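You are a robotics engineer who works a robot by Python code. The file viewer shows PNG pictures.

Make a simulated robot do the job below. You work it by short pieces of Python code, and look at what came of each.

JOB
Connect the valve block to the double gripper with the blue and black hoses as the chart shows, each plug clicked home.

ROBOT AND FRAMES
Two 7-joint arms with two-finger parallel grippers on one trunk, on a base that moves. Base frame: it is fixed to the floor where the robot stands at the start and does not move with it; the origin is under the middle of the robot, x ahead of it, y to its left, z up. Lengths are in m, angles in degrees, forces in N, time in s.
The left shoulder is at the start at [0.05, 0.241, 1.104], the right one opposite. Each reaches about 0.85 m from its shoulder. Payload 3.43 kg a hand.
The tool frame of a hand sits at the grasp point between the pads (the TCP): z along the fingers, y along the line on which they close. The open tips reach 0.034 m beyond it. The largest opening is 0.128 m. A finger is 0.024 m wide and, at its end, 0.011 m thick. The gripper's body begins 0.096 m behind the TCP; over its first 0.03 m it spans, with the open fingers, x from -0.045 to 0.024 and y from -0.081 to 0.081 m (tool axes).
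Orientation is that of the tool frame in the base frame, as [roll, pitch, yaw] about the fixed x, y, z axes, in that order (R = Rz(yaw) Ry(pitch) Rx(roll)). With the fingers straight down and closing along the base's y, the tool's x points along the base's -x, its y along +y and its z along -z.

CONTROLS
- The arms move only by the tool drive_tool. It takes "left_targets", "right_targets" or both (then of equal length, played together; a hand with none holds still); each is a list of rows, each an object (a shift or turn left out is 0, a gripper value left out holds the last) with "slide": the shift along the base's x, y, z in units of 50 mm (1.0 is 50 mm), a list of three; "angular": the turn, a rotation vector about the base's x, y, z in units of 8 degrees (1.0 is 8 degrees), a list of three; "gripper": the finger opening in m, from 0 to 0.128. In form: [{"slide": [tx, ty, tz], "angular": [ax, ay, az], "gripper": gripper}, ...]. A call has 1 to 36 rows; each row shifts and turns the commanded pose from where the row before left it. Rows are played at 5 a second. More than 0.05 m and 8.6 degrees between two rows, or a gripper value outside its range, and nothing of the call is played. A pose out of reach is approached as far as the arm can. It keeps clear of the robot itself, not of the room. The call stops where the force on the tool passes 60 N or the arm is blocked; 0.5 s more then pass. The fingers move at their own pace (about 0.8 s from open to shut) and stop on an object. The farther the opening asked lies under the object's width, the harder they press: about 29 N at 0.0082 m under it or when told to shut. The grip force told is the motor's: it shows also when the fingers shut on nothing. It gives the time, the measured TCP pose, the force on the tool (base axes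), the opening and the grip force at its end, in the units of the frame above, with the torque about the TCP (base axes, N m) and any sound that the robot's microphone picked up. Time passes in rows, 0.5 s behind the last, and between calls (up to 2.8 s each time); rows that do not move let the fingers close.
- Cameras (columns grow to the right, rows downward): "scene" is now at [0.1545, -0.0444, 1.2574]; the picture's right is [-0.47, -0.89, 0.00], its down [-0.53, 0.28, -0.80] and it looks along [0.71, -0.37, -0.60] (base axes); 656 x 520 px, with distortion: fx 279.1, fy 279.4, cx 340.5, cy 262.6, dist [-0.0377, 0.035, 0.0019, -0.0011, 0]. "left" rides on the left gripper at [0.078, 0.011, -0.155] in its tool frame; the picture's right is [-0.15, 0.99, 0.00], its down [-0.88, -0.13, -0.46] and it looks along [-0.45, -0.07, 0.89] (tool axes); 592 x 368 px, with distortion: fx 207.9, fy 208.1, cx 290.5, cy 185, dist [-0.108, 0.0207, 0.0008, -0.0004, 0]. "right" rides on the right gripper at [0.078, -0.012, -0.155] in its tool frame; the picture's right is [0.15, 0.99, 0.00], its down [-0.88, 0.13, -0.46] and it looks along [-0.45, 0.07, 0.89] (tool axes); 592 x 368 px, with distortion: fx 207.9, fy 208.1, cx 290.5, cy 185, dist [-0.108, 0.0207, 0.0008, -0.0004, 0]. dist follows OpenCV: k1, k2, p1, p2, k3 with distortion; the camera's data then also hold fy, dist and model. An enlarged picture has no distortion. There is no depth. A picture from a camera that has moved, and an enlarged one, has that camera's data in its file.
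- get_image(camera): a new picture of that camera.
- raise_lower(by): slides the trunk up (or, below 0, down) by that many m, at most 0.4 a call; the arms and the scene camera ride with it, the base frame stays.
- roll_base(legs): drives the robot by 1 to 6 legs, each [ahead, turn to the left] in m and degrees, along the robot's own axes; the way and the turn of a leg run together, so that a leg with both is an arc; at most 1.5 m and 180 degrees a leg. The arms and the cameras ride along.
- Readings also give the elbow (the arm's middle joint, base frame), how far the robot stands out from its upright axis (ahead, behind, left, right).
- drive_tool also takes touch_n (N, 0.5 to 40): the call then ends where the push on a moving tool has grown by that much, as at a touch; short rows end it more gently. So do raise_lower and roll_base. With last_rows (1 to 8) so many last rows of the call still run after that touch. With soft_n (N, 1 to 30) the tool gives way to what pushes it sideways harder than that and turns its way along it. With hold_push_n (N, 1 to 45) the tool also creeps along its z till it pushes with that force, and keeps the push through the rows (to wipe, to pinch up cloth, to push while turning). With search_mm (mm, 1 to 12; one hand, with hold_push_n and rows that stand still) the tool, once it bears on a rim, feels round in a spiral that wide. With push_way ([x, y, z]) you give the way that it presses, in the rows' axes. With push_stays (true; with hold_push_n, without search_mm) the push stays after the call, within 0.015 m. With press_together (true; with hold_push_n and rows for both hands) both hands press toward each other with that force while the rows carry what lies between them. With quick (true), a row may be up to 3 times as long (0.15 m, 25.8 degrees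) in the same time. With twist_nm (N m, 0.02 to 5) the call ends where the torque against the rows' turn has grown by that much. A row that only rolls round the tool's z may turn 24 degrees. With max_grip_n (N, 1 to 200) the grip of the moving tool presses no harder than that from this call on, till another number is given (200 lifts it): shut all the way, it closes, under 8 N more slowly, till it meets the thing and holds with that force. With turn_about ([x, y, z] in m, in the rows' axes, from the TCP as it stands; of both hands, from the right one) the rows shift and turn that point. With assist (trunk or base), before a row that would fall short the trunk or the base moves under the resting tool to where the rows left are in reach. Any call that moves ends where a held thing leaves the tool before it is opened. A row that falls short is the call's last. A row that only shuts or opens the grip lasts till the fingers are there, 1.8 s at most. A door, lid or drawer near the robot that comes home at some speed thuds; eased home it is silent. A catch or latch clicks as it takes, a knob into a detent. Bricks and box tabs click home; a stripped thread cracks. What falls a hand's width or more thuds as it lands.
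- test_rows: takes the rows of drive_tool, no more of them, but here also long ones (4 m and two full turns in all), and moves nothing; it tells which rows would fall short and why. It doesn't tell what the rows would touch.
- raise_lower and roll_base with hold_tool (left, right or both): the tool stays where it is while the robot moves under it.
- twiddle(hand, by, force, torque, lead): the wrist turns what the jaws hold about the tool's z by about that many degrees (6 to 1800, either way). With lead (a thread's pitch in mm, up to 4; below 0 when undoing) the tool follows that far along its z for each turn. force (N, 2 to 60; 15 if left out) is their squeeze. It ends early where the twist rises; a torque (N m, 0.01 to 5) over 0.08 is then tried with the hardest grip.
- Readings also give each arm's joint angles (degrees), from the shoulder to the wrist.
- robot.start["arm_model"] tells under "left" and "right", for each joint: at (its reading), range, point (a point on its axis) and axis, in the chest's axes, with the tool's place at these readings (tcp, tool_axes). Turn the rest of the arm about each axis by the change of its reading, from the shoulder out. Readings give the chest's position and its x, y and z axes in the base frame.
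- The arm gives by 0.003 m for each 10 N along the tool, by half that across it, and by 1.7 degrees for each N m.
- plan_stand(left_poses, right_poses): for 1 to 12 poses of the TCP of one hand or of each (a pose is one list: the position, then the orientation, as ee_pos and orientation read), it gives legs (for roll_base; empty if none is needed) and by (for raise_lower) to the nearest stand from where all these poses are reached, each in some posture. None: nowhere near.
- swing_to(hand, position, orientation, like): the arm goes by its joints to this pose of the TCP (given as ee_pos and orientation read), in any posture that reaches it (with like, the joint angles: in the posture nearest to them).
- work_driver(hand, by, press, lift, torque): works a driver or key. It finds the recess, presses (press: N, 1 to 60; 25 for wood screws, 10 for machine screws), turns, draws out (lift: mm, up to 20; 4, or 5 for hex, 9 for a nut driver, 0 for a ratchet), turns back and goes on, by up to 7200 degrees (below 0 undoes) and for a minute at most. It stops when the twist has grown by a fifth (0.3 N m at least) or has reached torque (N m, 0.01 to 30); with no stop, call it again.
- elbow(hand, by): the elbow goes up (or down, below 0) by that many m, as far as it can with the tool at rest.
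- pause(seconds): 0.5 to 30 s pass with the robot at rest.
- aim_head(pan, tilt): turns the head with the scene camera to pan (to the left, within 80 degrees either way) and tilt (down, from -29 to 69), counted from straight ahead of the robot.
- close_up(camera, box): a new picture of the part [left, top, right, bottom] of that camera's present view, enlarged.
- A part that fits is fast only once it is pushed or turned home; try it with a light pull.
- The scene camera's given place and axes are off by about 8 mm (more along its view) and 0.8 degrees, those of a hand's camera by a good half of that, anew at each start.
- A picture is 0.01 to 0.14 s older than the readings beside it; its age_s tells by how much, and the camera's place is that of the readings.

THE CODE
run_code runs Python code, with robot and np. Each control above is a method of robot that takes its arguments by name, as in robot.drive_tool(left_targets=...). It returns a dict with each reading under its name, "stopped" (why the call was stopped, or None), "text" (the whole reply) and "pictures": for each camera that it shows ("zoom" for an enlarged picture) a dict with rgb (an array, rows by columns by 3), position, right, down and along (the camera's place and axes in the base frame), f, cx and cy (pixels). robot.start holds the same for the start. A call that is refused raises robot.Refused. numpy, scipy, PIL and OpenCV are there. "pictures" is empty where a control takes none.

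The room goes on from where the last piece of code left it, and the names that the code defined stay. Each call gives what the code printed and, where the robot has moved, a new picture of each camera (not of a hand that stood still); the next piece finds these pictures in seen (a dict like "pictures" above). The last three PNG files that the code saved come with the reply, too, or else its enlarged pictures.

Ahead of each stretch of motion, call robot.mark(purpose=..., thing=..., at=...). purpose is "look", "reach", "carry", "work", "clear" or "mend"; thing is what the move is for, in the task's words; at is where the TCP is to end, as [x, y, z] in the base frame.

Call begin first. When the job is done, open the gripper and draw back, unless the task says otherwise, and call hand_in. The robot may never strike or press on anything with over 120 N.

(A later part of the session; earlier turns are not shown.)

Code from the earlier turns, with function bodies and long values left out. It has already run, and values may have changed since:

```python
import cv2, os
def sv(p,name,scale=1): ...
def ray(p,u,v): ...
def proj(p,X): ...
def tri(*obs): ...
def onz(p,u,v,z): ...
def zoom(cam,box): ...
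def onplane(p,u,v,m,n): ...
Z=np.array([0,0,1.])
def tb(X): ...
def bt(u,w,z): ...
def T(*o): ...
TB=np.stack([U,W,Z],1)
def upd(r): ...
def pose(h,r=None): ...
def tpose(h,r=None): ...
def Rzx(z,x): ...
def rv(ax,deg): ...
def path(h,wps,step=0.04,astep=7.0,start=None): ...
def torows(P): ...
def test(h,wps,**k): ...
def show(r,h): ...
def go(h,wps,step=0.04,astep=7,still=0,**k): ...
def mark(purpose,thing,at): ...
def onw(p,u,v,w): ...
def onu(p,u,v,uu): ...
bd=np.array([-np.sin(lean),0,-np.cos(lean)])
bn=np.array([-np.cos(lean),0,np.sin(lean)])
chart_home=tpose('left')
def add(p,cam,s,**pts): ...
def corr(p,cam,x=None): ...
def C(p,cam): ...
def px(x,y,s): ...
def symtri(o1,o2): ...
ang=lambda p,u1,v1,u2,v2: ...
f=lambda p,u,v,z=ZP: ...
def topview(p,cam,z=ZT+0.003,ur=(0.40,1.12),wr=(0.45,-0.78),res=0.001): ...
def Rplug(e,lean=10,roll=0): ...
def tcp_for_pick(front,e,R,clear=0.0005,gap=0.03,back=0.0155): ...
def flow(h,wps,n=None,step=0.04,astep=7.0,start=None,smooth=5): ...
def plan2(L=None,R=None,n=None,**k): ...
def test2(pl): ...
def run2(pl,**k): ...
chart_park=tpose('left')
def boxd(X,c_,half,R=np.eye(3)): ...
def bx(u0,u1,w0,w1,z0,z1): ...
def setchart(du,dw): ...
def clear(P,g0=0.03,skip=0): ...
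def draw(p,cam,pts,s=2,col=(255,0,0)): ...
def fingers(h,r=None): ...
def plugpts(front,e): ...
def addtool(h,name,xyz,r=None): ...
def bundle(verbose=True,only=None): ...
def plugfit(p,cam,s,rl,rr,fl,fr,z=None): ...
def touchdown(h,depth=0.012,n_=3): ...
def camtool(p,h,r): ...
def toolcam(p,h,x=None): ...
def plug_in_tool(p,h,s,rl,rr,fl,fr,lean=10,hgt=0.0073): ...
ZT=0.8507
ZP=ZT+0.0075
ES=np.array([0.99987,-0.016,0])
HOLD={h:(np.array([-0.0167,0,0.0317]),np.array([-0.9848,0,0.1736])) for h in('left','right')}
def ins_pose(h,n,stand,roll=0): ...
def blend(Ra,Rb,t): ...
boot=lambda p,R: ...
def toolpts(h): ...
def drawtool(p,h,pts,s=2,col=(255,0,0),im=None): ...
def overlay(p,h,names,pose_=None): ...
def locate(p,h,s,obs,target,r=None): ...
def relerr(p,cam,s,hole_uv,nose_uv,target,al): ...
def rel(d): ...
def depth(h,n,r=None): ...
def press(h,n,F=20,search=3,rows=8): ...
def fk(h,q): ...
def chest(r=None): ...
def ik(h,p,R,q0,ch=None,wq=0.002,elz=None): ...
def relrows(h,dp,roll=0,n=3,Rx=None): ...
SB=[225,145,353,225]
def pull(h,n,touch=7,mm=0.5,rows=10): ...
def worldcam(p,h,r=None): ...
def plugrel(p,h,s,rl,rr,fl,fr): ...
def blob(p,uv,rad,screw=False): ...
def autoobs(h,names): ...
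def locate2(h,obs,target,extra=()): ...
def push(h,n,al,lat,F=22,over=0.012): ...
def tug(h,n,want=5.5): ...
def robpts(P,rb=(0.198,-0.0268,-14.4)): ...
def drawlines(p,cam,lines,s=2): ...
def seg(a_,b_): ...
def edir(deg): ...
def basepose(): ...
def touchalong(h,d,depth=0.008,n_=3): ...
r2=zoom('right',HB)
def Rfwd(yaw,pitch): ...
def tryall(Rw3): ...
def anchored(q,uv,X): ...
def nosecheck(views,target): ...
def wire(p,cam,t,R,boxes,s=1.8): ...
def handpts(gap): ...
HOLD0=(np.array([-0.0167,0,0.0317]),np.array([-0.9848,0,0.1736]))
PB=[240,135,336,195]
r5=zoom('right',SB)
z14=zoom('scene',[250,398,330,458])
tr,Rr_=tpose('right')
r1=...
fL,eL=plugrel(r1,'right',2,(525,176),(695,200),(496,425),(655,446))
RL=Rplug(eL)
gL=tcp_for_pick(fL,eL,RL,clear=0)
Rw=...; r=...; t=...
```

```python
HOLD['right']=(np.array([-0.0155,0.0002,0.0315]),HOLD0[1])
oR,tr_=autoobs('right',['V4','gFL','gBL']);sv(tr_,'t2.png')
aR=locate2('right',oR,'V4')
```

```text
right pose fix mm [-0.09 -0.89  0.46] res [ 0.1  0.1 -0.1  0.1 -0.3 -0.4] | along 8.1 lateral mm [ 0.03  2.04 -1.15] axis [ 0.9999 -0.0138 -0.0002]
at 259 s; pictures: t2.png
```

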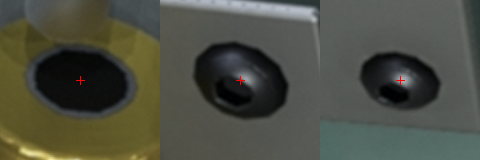

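```python
r=push('right','V4',0.0081,np.array([0,0.0020,-0.0009]),over=0.013)
if 'snap' in r['text'] or 'click' in r['text']: r=tug('right','V4',want=8.5 if (TB.T@np.array(r['right_contact_force']))[0]<-12 else 6)
r5=zoom('right',SB);sv(r5,'r1.png',1.5)
```

```text
right tcp [ 0.785  -0.1915  0.941 ] z [ 0.148  0.031 -0.988] x [-0.989  0.017 -0.148] F [-21.7  -0.4   5.6] M [-0.01  0.39 -0.04] gap 0.0134 grip 29.0 q [106.7, 63.4, -119.7, 115.4, -97.4, 69.3, -105.7] elbow [ 0.638 -0.465  1.258] stopped None
   > right joints allow a turn about the tool's z of: [280.0, -60.0]
   > heard: snap
   > stops so far: 1
nose in by mm 12.6 lateral [0.  1.9 0.8]
right tcp [ 0.7828 -0.1919  0.9386] z [ 0.183  0.033 -0.983] x [-0.983  0.019 -0.182] F [2.9 1.1 1.4] M [-0.   -0.07 -0.01] gap 0.0134 grip 28.9 q [106.7, 64.4, -119.7, 118.0, -100.6, 69.1, -103.2] elbow [ 0.635 -0.468  1.254] stopped None
   > right joints allow a turn about the tool's z of: [270.0, -70.0]
   > stops so far: 1
nose in by mm 11.4 lateral [ 0.   1.5 -0.4]
at 264 s; pictures: scene, right, r1.png
```

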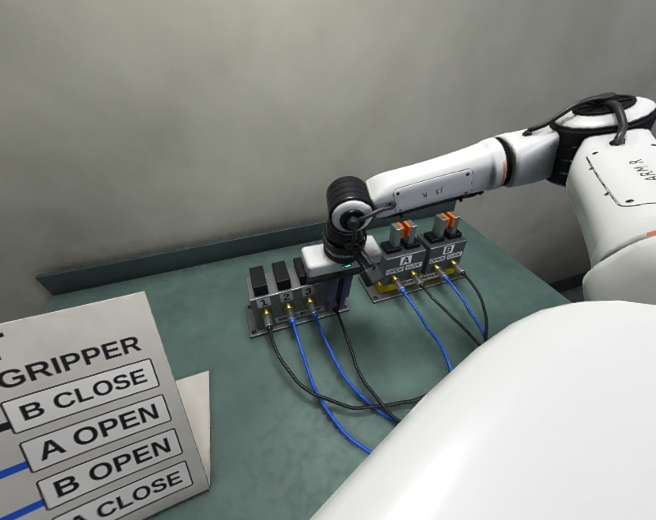

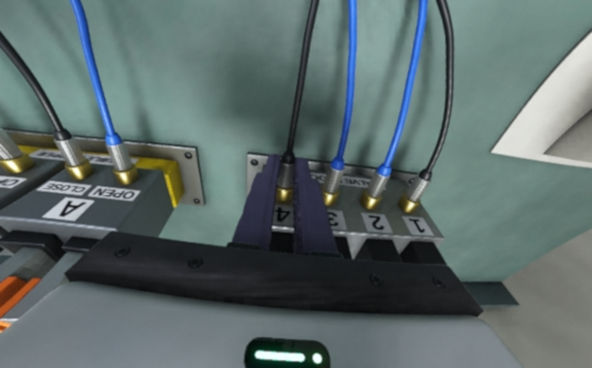

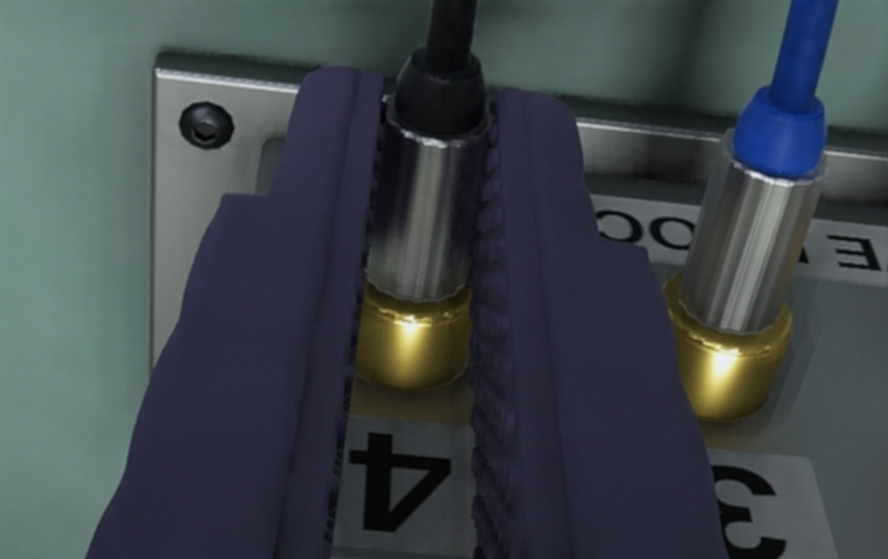

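```python
r=upd(robot.drive_tool(right_targets=[rel(-0.0011*ES)]*2+[rel([0,0,0])]*2));show(r,'right');d_=depth('right','V4')
r6=zoom('right',SB);sv(np.hstack([r5['rgb'][:,150:592],r6['rgb'][:,150:592]]),'r1.png',1.5)
```

```text
right tcp [ 0.7825 -0.1919  0.9384] z [ 0.19   0.034 -0.981] x [-0.982  0.021 -0.189] F [8.5 0.8 0.4] M [-0.03 -0.18  0.  ] gap 0.0134 grip 29.1 q [106.7, 64.6, -119.7, 118.6, -101.3, 69.1, -102.6] elbow [ 0.633 -0.47   1.254] stopped None
   > right joints allow a turn about the tool's z of: [270.0, -70.0]
   > stops so far: 1
nose in by mm 11.3 lateral [ 0.   1.5 -0.4]
at 265 s; pictures: scene, r1.png
```

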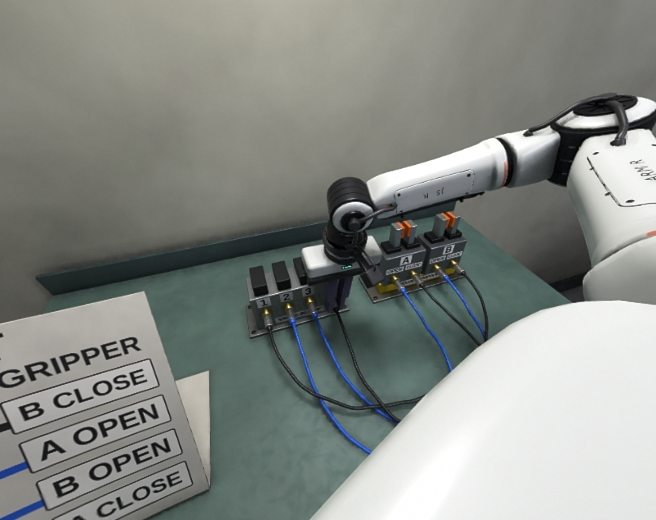

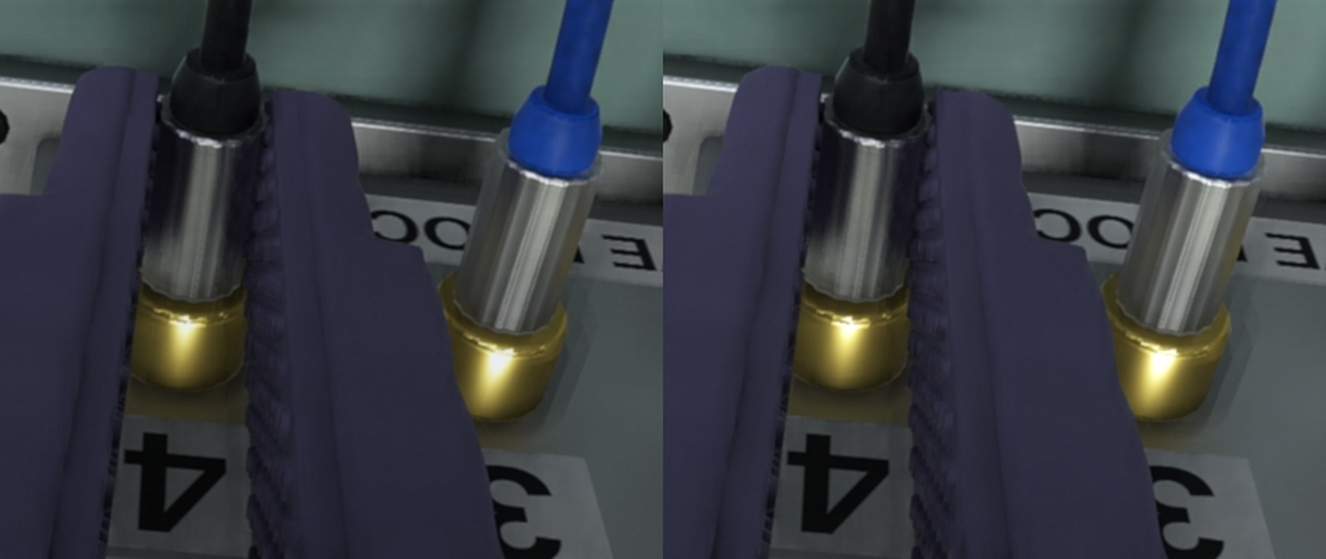

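```python
def Rchart(a_):
    a_=np.radians(a_);z_=np.cos(a_)*bd+np.sin(a_)*np.array([0,-1,0]);return np.stack([np.cross(bn,z_),bn,z_],1)
gp=chart_park[0];gh=chart_home[0]+[-0.036,0.008,0]
print(gp,gh)
for hd_,ub in((0,0.268),(-8,0.268),(0,0.25)):
    ch=(np.array([ub,-0.06,1.224]),rv(Z,hd_))
    for a_ in(45,35):
        for elz in(1.26,1.33):
            print(hd_,ub,a_,elz,ik('left',gp,Rchart(a_),[100,40,-95,45,-45,105,-65],ch=ch,elz=elz)[:2],ik('left',gh,Rchart(a_),[100,20,-95,65,-45,85,-45],ch=ch,elz=elz)[:2])
```

```text
[0.7242 0.2867 1.1099] [ 0.6911 -0.0939  1.1111]
0 0.268 45 1.26 (array([ 102.,   55., -107.,   55.,  -32.,  111.,  -71.]), 0.0) (array([ 98.,  29., -95.,  87., -35.,  65., -32.]), 0.0)
0 0.268 45 1.33 (array([ 122.,   44., -156.,   55.,   -4.,  105.,  -88.]), 0.0) (array([ 113.,   25., -118.,   87.,  -13.,   59.,  -47.]), 0.0)
0 0.268 35 1.26 (array([ 101.,   52., -100.,   55.,  -43.,  115.,  -68.]), 0.0) (array([ 97.,  23., -91.,  80., -42.,  77., -27.]), 0.0)
0 0.268 35 1.33 (array([ 121.,   44., -146.,   55.,  -17.,  106.,  -83.]), 0.0) (array([ 112.,   20., -114.,   80.,  -21.,   69.,  -40.]), 0.0)
-8 0.268 45 1.26 (array([ 111.,   70., -115.,   65.,  -33.,  109.,  -69.]), 0.0) (array([ 99.,  42., -96.,  97., -37.,  62., -28.]), 0.0)
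-8 0.268 45 1.33 (array([ 135.,   58., -162.,   65.,  -12.,  103.,  -84.]), 0.0) (array([ 117.,   37., -121.,   97.,  -16.,   55.,  -44.]), 0.0)
-8 0.268 35 1.26 (array([ 108.,   68., -106.,   66.,  -43.,  113.,  -65.]), 0.0) (array([ 98.,  36., -91.,  91., -43.,  73., -23.]), 0.0)
-8 0.268 35 1.33 (array([ 133.,   58., -153.,   66.,  -23.,  104.,  -79.]), 0.0) (array([ 115.,   32., -115.,   91.,  -24.,   65.,  -36.]), 0.0)
0 0.25 45 1.26 (array([ 101.,   50., -108.,   47.,  -31.,  113.,  -73.]), 0.0) (array([ 98.,  27., -96.,  82., -34.,  67., -34.]), 0.0)
0 0.25 45 1.33 (array([ 118.,   38., -162.,   47.,    4.,  109.,  -92.]), 0.0) (array([ 113.,   23., -120.,   82.,  -10.,   62.,  -50.]), 0.0)
0 0.25 35 1.26 (array([ 100.,   48., -100.,   47.,  -44.,  117.,  -71.]), 0.0) (array([ 97.,  21., -91.,  75., -42.,  79., -29.]), 0.0)
0 0.25 35 1.33 (array([ 119.,   38., -153.,   47.,  -10.,  109.,  -88.]), 0.0) (array([ 112.,   17., -116.,   75.,  -19.,   72.,  -43.]), 0.0)
at 265 s; pictures: none, as the robot has not moved
```

```python
tr,Rr_=tpose('right')
Rw=[(tr-0.055*Rr_[:,2]-0.01*ES,Rr_,0.028),((0.73,-0.30,1.05),Rr_,0.04),((0.72,-0.43,1.11),Rplug(edir(-5),22),0.06)]
clear(flow('right',Rw,n=40));t=test2(plan2(None,Rw))
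mark('clear','black hose',Rw[-1][0])
r=upd(robot.drive_tool(right_targets=[dict(rel(0.003*ES),gripper=0.028),{'gripper':0.028}]))
r=run2(plan2(None,Rw))
mark('reach','chart',gp)
r=upd(robot.roll_base(legs=[[0,-22]]));print(r['stopped'],basepose())
r=upd(robot.aim_head(pan=-15,tilt=48));show(r,'left');show(r,'right')
```

```text
{'valve': (0.0189, 0), 'table': (0.0511, 0)}
10 rows: every row is in reach
right tcp [ 0.7174 -0.4314  1.1102] z [ 0.378 -0.031 -0.925] x [-0.922  0.081 -0.379] F [-0.4  0.4  0.7] M [-0.    0.01 -0.01] gap 0.0596 grip 0.1 q [121.3, 113.6, -88.8, 129.8, -95.5, 104.0, -141.3] elbow [ 0.422 -0.576  1.171] stopped None
   > right joints allow a turn about the tool's z of: [310.0, -30.0]
   > stops so far: 1
None (np.float64(0.26766921709815766), np.float64(-0.06136114583398295), -1.0999999999999996)
left tcp [0.5914 0.1108 1.1696] z [ 0.326  0.081 -0.942] x [-0.914 -0.226 -0.335] F [-0.4 -0.   0.5] M [ 0.01 -0.04  0.03] gap 0.0295 grip 0.0 q [129.1, 47.1, -88.4, 135.5, -68.9, 96.6, -76.9] elbow [0.503 0.386 1.368] stopped None
   > stops so far: 1
right tcp [ 0.5483 -0.5726  1.1101] z [ 0.338 -0.172 -0.925] x [-0.824  0.42  -0.379] F [ 0.4  0.4 -0.6] M [ 0.   -0.01  0.01] gap 0.0596 grip 0.0 q [121.2, 113.3, -88.8, 129.7, -95.5, 104.1, -141.2] elbow [ 0.217 -0.593  1.174] stopped None
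   > stops so far: 1
at 271 s; pictures: scene, right, left
```

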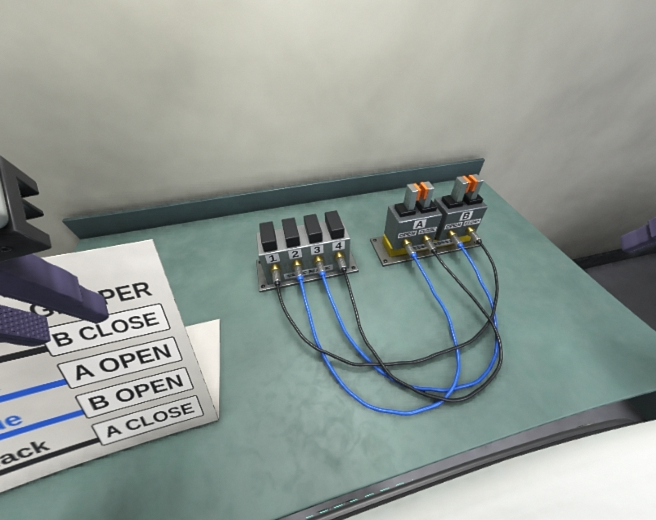

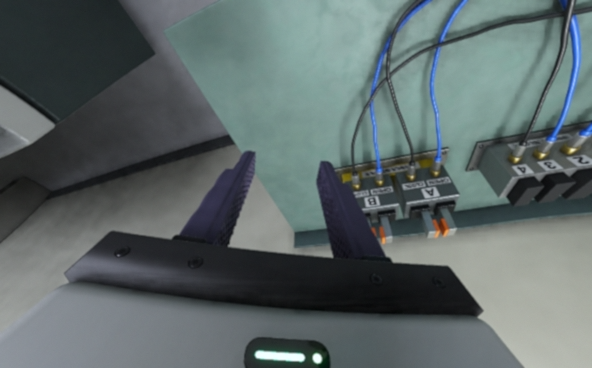

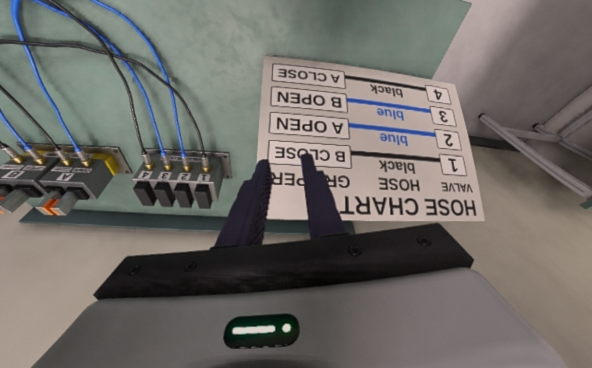

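```python
P7=dict(seen)
za=zoom('scene',[250,205,370,300]);zb=zoom('scene',[375,170,505,275]);sv(za,'za.png',1.5);sv(zb,'zb.png',1.5)
im=topview(P7['scene'],'scene',z=ZT+0.004)
def rect(im,u0,u1,w0,w1,col): cv2.rectangle(im,(int((0.45-w0)*1000),int((1.12-u0)*1000)),(int((0.45-w1)*1000),int((1.12-u1)*1000)),col,1)
rect(im,0.579,0.769,0.1067,-0.3117,(255,0,0));rect(im,0.543,0.733,0.115,-0.304,(255,255,0));sv(im,'top.png')
L7=worldcam(P7['left'],'left')
print('parked corners',tb(onz(L7,264,56,ZT+0.003)),tb(onz(L7,471,63,ZT+0.003)),tb(onz(L7,484,221,1.1145)),T((L7,257,219),(C(P7['scene'],'scene'),152,239)))
```

```text
parked corners [0.5742 0.0793 0.8537] [0.5283 0.5117 0.8537] [0.7303 0.504  1.1145] (array([0.7381, 0.0816, 1.1057]), [0.0009, 0.0009])
at 271 s; pictures: za.png, zb.png, top.png
```

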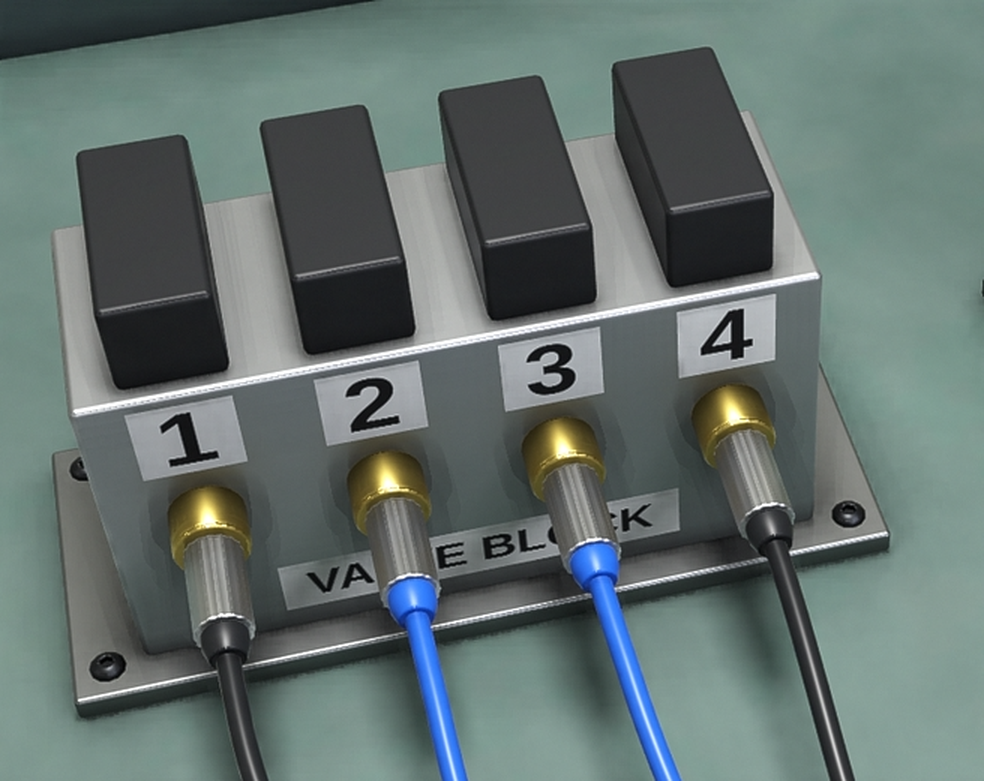

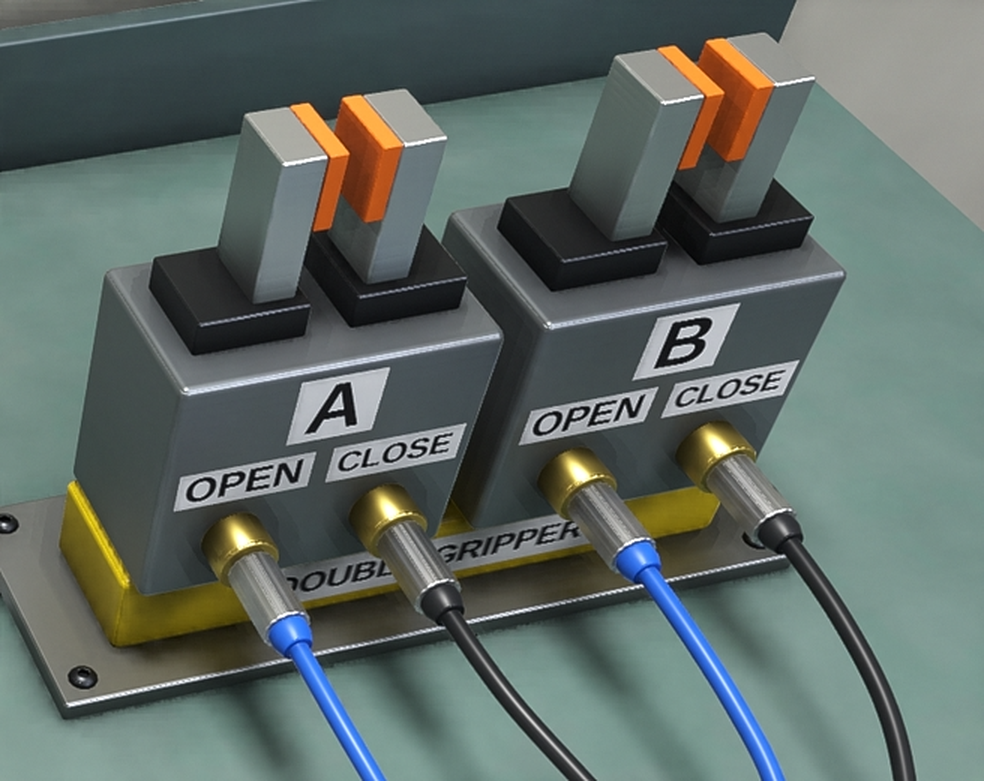

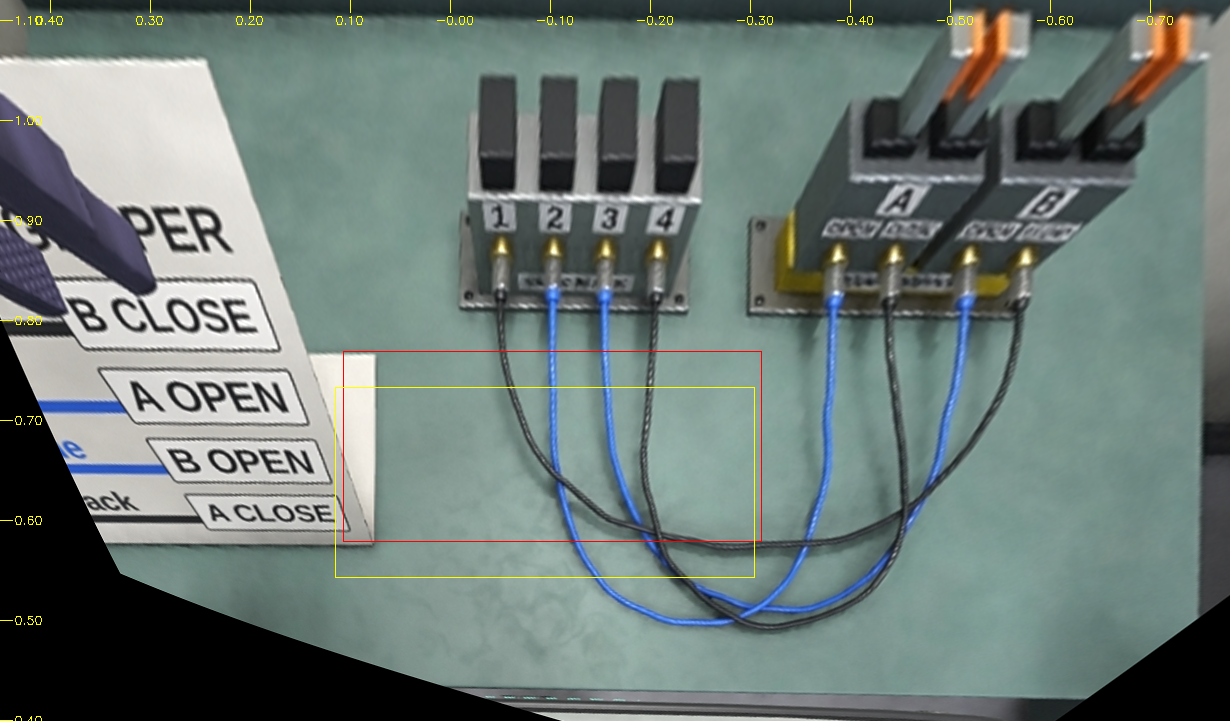

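```python
Rp=Rchart(47);gp=chart_park[0]+np.array([0.0008,0,0.0008]);tl,Rl_=tpose('left')
pre=gp-0.05*bd+[0,-0.015,0]
Lw=[((0.70,0.20,1.215),blend(Rl_,Rp,0.75),0.05),(pre+[-0.005,-0.015,0.02],Rp,0.05),(pre,Rp,0.05)]
clear(flow('left',Lw+[(gp,Rp,0.04)],n=60));test2(plan2(Lw+[(gp,Rp,0.04)],None))
rows=torows(path('left',Lw+[(gp,Rp),(gp+[-0.036,-0.03,0.002],Rp),(gh+[0,0,0.002],Rp)],step=0.06,astep=14));print(len(rows),robot.test_rows(left_targets=rows)['text'])
```

```text
{'chart': (0.0152, 56)}
20 rows: every row is in reach
19 every row is in reach
at 271 s; pictures: scene
```

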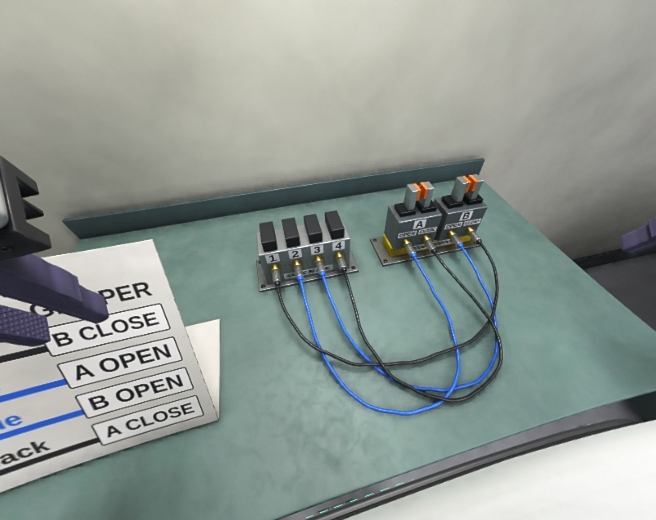

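```python
bn2=np.array([-np.cos(np.radians(30)),0.004,np.sin(np.radians(30))]);bn2/=np.linalg.norm(bn2)
z_=Rp[:,2]-bn2*(Rp[:,2]@bn2);z_/=np.linalg.norm(z_);Rp=np.stack([np.cross(bn2,z_),bn2,z_],1)
Lw=[((0.70,0.20,1.215),blend(Rl_,Rp,0.75),0.05),(pre+[-0.005,-0.015,0.02],Rp,0.05),(pre,Rp,0.05)]
mark('reach','chart',gp)
r=run2(plan2(Lw,None))
l8=zoom('left',[220,0,360,250]);sv(l8,'l8.png',2)
```

```text
left tcp [0.7519 0.2715 1.154 ] z [-0.344 -0.733 -0.588] x [ 0.363 -0.681  0.636] F [-1.   0.   0.3] M [-0.02 -0.03 -0.03] gap 0.0498 grip 0.0 q [105.2, 49.9, -107.4, 45.5, -28.0, 115.4, -68.0] elbow [0.537 0.4   1.273] stopped None
   > left joints allow a turn about the tool's z of: [100.0, -250.0]
   > stops so far: 1
at 275 s; pictures: scene, left, l8.png
```

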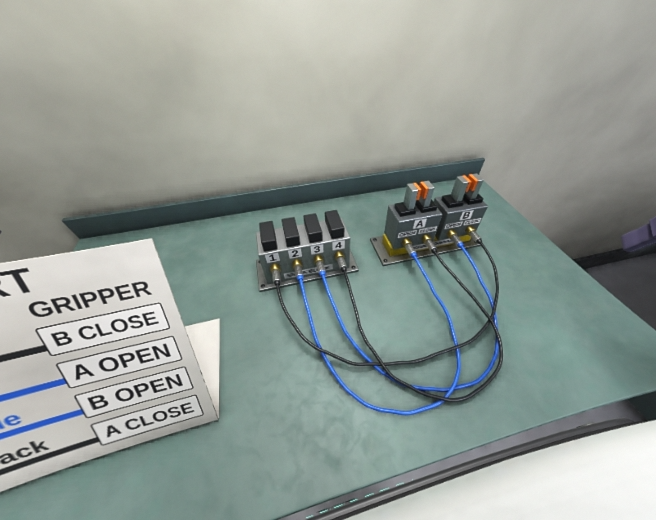

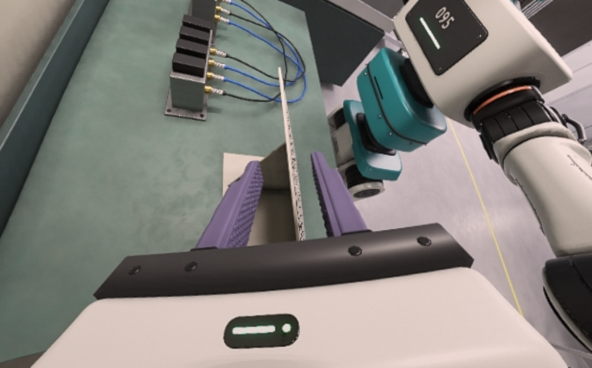

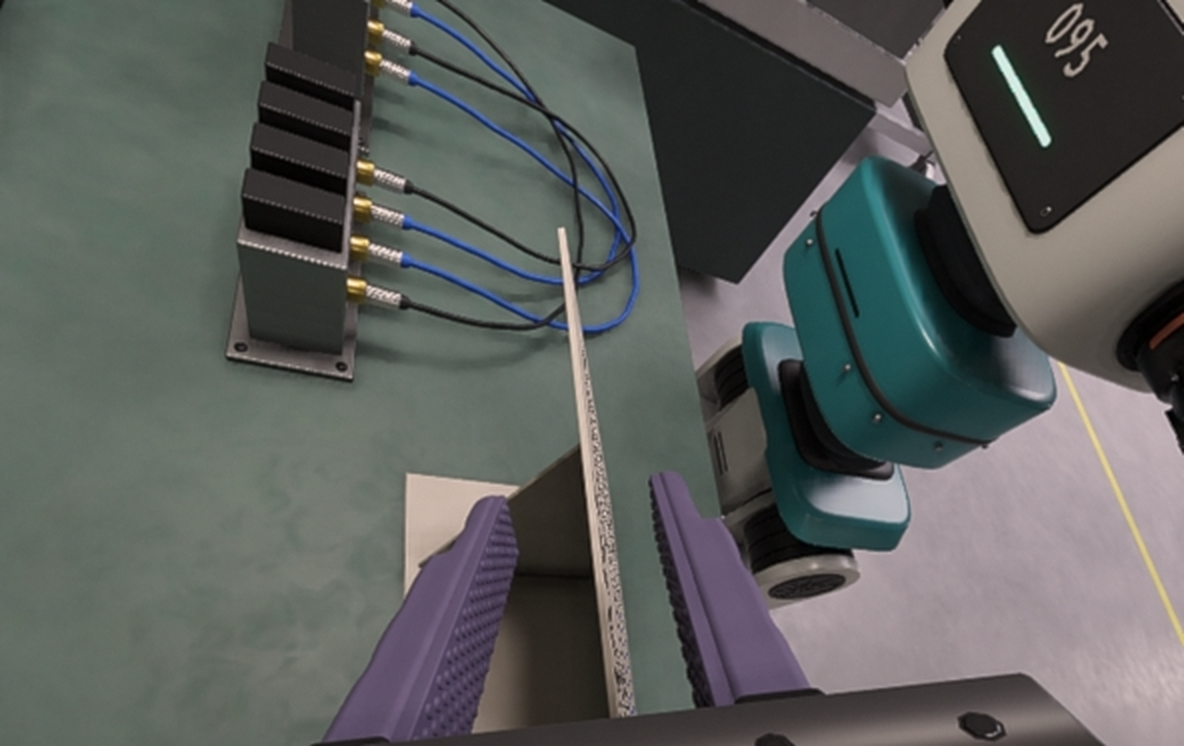

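```python
q=worldcam(l8,'left');tl,Rl_=tpose('left')
E=[tb(onz(q,*px(*uv,2),1.1135)) for uv in((562,229),(588,470),(615,716))];print(E,[round(float((e_-gp)@bn2),4) for e_ in E])
off=float(np.clip((E[2]-gp)@bn2,-0.005,0.005));g2=gp+off*bn2
mark('reach','chart',g2)
r=go('left',[(g2,Rp,0.035,0.015)],touch_n=6)
if not r['stopped']:
    r=upd(robot.drive_tool(left_targets=[{'gripper':0.0}]));show(r,'left')
    chart_g2=tpose('left')
    mark('carry','chart',gh)
    r=upd(robot.drive_tool(left_targets=[rel([0,0,0.001])]*3+[rel([0,0,0])]*2));show(r,'left')
    z16=zoom('scene',[170,370,250,440]);sv(z16,'z16.png',1.5)
```

```text
[array([0.7239, 0.0753, 1.1135]), array([0.7252, 0.2137, 1.1135]), array([0.726 , 0.3145, 1.1135])] [0.0016, 0.001, 0.0007]
left tcp [0.7231 0.2877 1.1094] z [-0.341 -0.731 -0.591] x [ 0.363 -0.682  0.635] F [0.1 0.  0. ] M [ 0.01 -0.03 -0.01] gap 0.0347 grip 0.1 q [102.6, 58.3, -107.6, 56.7, -30.8, 110.1, -70.1] elbow [0.504 0.43  1.256] stopped None
   > left joints allow a turn about the tool's z of: [110.0, -250.0]
   > stops so far: 1
left tcp [0.7234 0.2876 1.1093] z [-0.341 -0.731 -0.591] x [ 0.363 -0.682  0.635] F [1.1 0.2 0.6] M [ 0.   -0.02 -0.01] gap 0.0025 grip 28.8 q [102.6, 58.2, -107.6, 56.7, -30.8, 110.1, -70.1] elbow [0.504 0.43  1.256] stopped None
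   > left joints allow a turn about the tool's z of: [110.0, -250.0]
   > stops so far: 1
left tcp [0.7232 0.2876 1.1133] z [-0.341 -0.729 -0.594] x [ 0.361 -0.685  0.633] F [ 0.4 -0.3 -2.3] M [ 0.01 -0.18  0.03] gap 0.0025 grip 28.9 q [102.9, 58.3, -107.4, 56.8, -30.9, 110.1, -70.0] elbow [0.504 0.431 1.257] stopped None
   > left joints allow a turn about the tool's z of: [110.0, -250.0]
   > stops so far: 1
at 280 s; pictures: scene, left, z16.png
```

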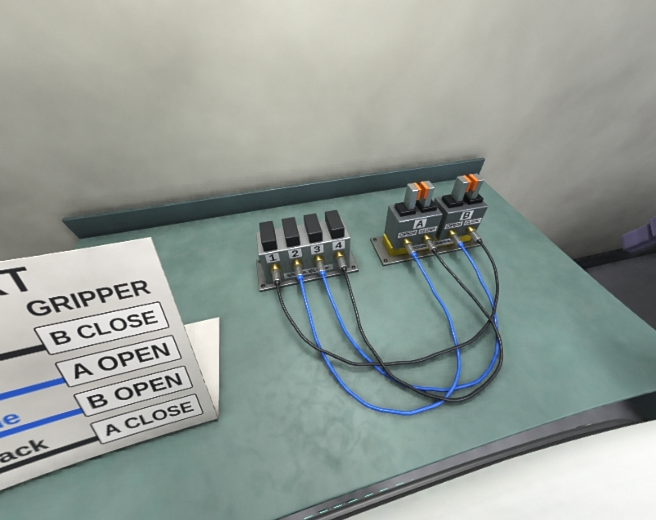

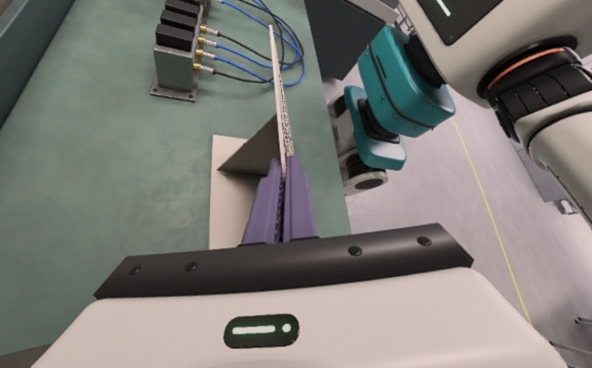

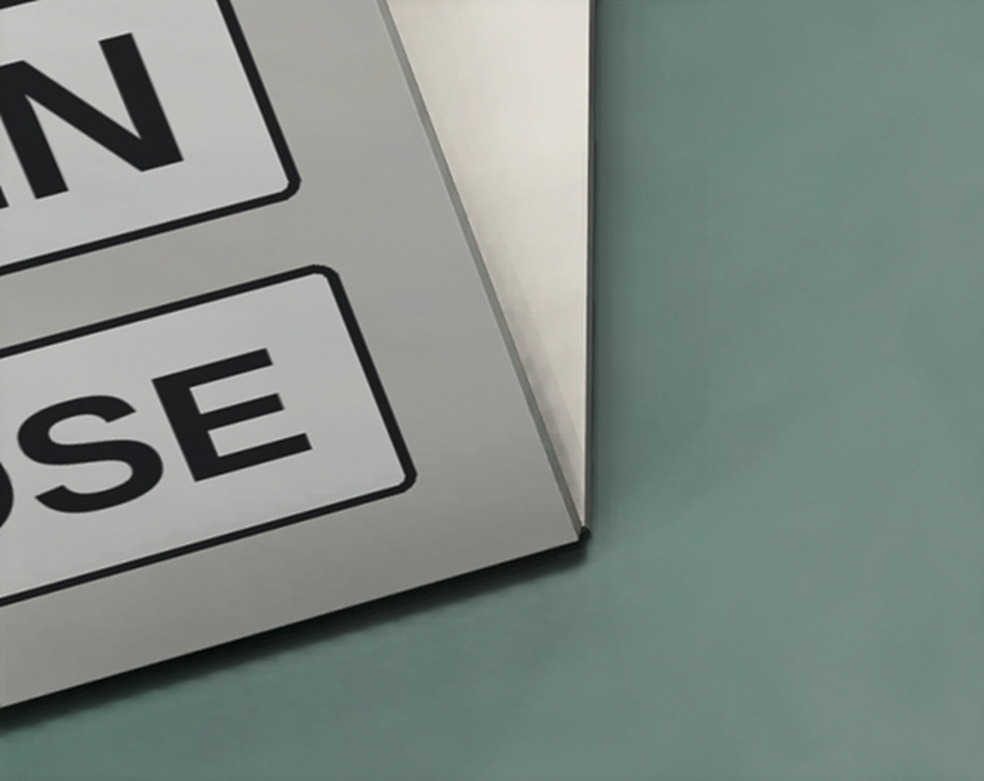

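```python
import inspect
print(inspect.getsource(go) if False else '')
print(tpose('left'))
print(gh, chart_g2, chart_home[0])
r=robot.get_image(camera='scene'); p=r['pictures']['scene']
sv(p['rgb'],'scene_now',2)
r2=robot.get_image(camera='left'); sv(r2['pictures']['left']['rgb'],'left_now',2)
print(r['text'])
```

```text
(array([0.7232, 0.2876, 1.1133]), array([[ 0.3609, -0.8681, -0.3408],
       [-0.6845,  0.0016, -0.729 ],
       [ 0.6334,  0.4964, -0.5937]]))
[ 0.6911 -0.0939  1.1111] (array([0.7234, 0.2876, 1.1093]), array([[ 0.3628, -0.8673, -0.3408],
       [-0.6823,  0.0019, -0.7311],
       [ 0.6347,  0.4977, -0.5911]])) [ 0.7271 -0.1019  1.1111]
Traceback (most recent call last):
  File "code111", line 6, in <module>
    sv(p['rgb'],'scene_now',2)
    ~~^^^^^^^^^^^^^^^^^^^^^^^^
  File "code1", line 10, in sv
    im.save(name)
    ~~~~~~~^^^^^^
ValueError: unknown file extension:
at 280 s; pictures: none, as the robot has not moved
```

```python
r=robot.get_image(camera='scene'); p=r['pictures']['scene']
sv(p['rgb'],'scene_now.png',2)
r2=robot.get_image(camera='left'); sv(r2['pictures']['left']['rgb'],'left_now.png',2)
r3=robot.get_image(camera='right'); sv(r3['pictures']['right']['rgb'],'right_now.png',2)
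print(r['text'])
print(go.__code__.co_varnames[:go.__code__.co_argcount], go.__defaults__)
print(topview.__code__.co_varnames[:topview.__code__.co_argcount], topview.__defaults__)
```

```text
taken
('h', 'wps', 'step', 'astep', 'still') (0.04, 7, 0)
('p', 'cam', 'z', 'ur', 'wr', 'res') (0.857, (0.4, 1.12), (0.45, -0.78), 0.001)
at 280 s; pictures: scene_now.png, left_now.png, right_now.png
```

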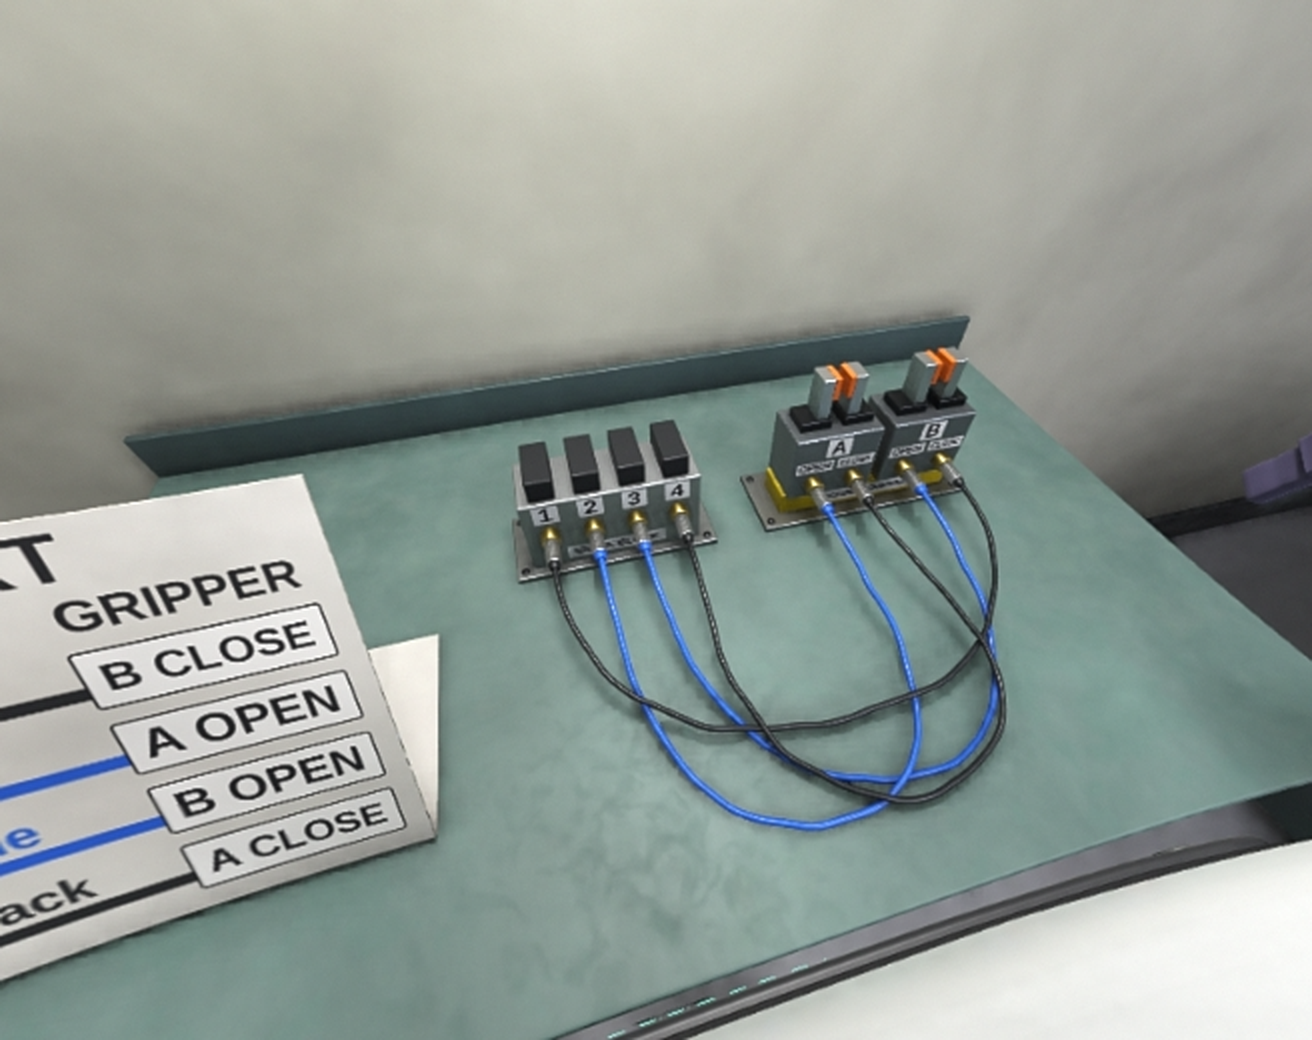

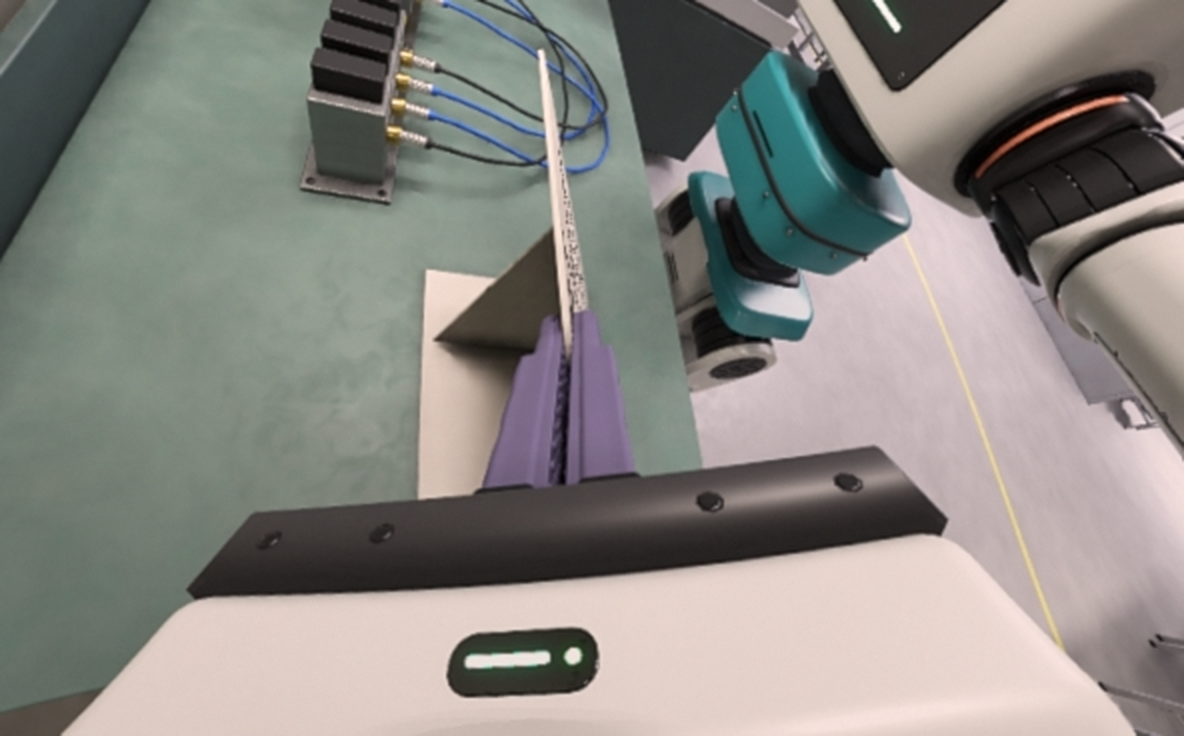

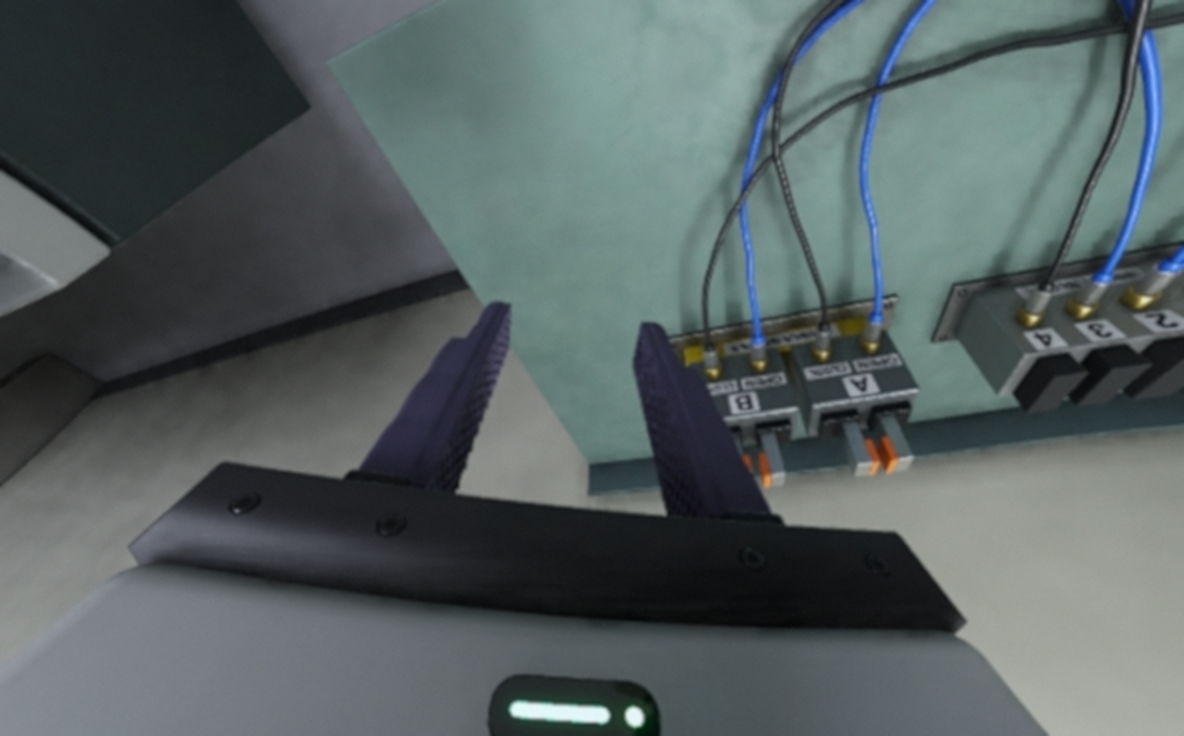

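```python
p0,R0=tpose('left')
pc0=p0.copy()
w1=p0+np.array([-0.026,-0.035,-0.0004])
w2=p0+np.array([-0.033,-0.075,-0.0007])
w3=p0+np.array([-0.033,-0.13,-0.0007])
w4=p0+np.array([-0.033,-0.20,-0.0007])
mark('carry','chart',gh)
r=go('left',[(w1,R0,0.0,0.018),(w2,R0,0.0,0.02),(w3,R0,0.0,0.02),(w4,R0,0.0,0.012)],step=0.02,still=2)
print(r['text'] if isinstance(r,dict) else r)
print(tpose('left'))
```

```text
left tcp [0.6892 0.0864 1.1134] z [-0.346 -0.728 -0.592] x [ 0.361 -0.686  0.632] F [ 0.3 -0.2 -3.1] M [ 0.05 -0.13 -0.03] gap 0.0025 grip 29.3 q [105.4, 54.7, -106.1, 91.3, -27.6, 79.1, -48.2] elbow [0.52  0.421 1.269] stopped None
   > left joints allow a turn about the tool's z of: [130.0, -240.0]
   > stops so far: 1
time: 283.3
left_ee_pos: [0.689, -0.0877, 1.1134]
left_orientation: [139.8, -39.2, -76.6]
left_contact_force: [0.2, -0.3, -3.1]
left_mean force: [-0.05, -0.17, -2.82]
left_moment: [0.02, -0.14, -0.03]
left_finger_gap: 0.0025
left_grip_force: 29.3
left_joint angles: [105.4, 54.7, -106.1, 91.3, -27.6, 79.1, -48.2]
left_elbow: [0.6082, 0.2785, 1.2694]
right_ee_pos: [0.3889, -0.6909, 1.1101]
right_orientation: [-180.0, 22.2, 138.7]
right_contact_force: [0.0, -0.7, -0.4]
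right_mean force: [0.23, -0.2, 0.06]
right_moment: [-0.02, -0.02, 0.0]
right_finger_gap: 0.0596
right_grip_force: 0.0
right_joint angles: [121.3, 113.0, -88.4, 129.5, -95.2, 104.5, -141.1]
right_elbow: [0.0671, -0.6284, 1.1701]
left joints allow a turn about the tool's z of: [130.0, -240.0]
trunk travel left (down, up): [-0.397, 0.004]
robot x, y, heading: [0.244, -0.1261, -15.5]
stands out: [0.548, 0.28, 0.551, 0.589]
chest position: [0.246, -0.1245, 1.2231]
chest axes: [[0.9637, -0.2669, -0.0002], [0.2669, 0.9637, -0.0002], [0.0002, 0.0001, 1.0]]
head pan, tilt: [-15.1, 47.9]
stops so far: 1
(array([0.6892, 0.0864, 1.1134]), array([[ 0.3614, -0.8659, -0.3458],
       [-0.6855,  0.0046, -0.7281],
       [ 0.632 ,  0.5002, -0.5919]]))
at 283 s; pictures: scene, left
```

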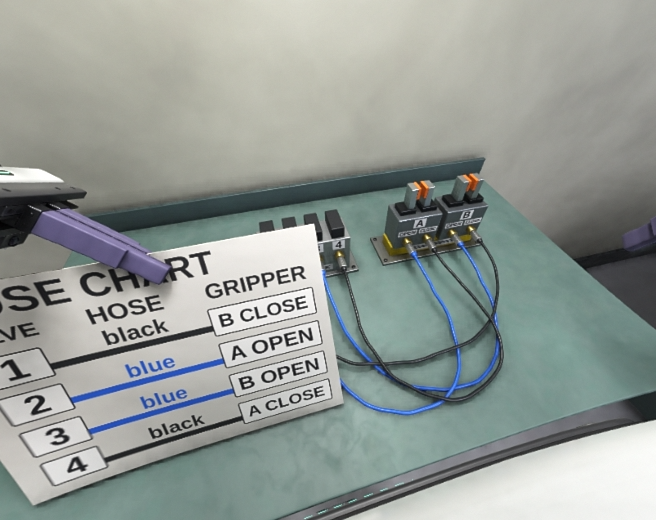

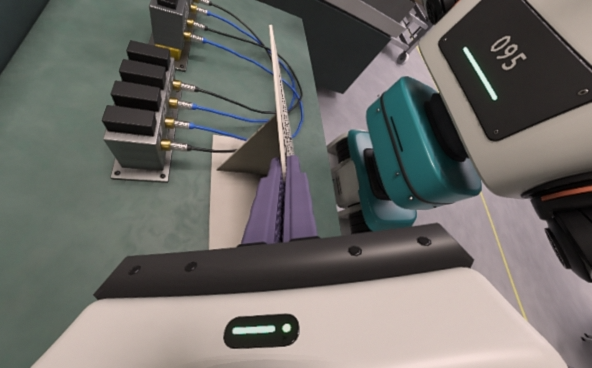

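```python
a=robot.close_up(camera='left',box=[140,60,320,200]); sv(list(a['pictures'].values())[0]['rgb'],'a.png',1)
b=robot.close_up(camera='right',box=[380,0,592,160]); sv(list(b['pictures'].values())[0]['rgb'],'b.png',1)
c=robot.close_up(camera='scene',box=[280,260,460,430]); sv(list(c['pictures'].values())[0]['rgb'],'c.png',1)
```

```text
at 283 s; pictures: a.png, b.png, c.png
```

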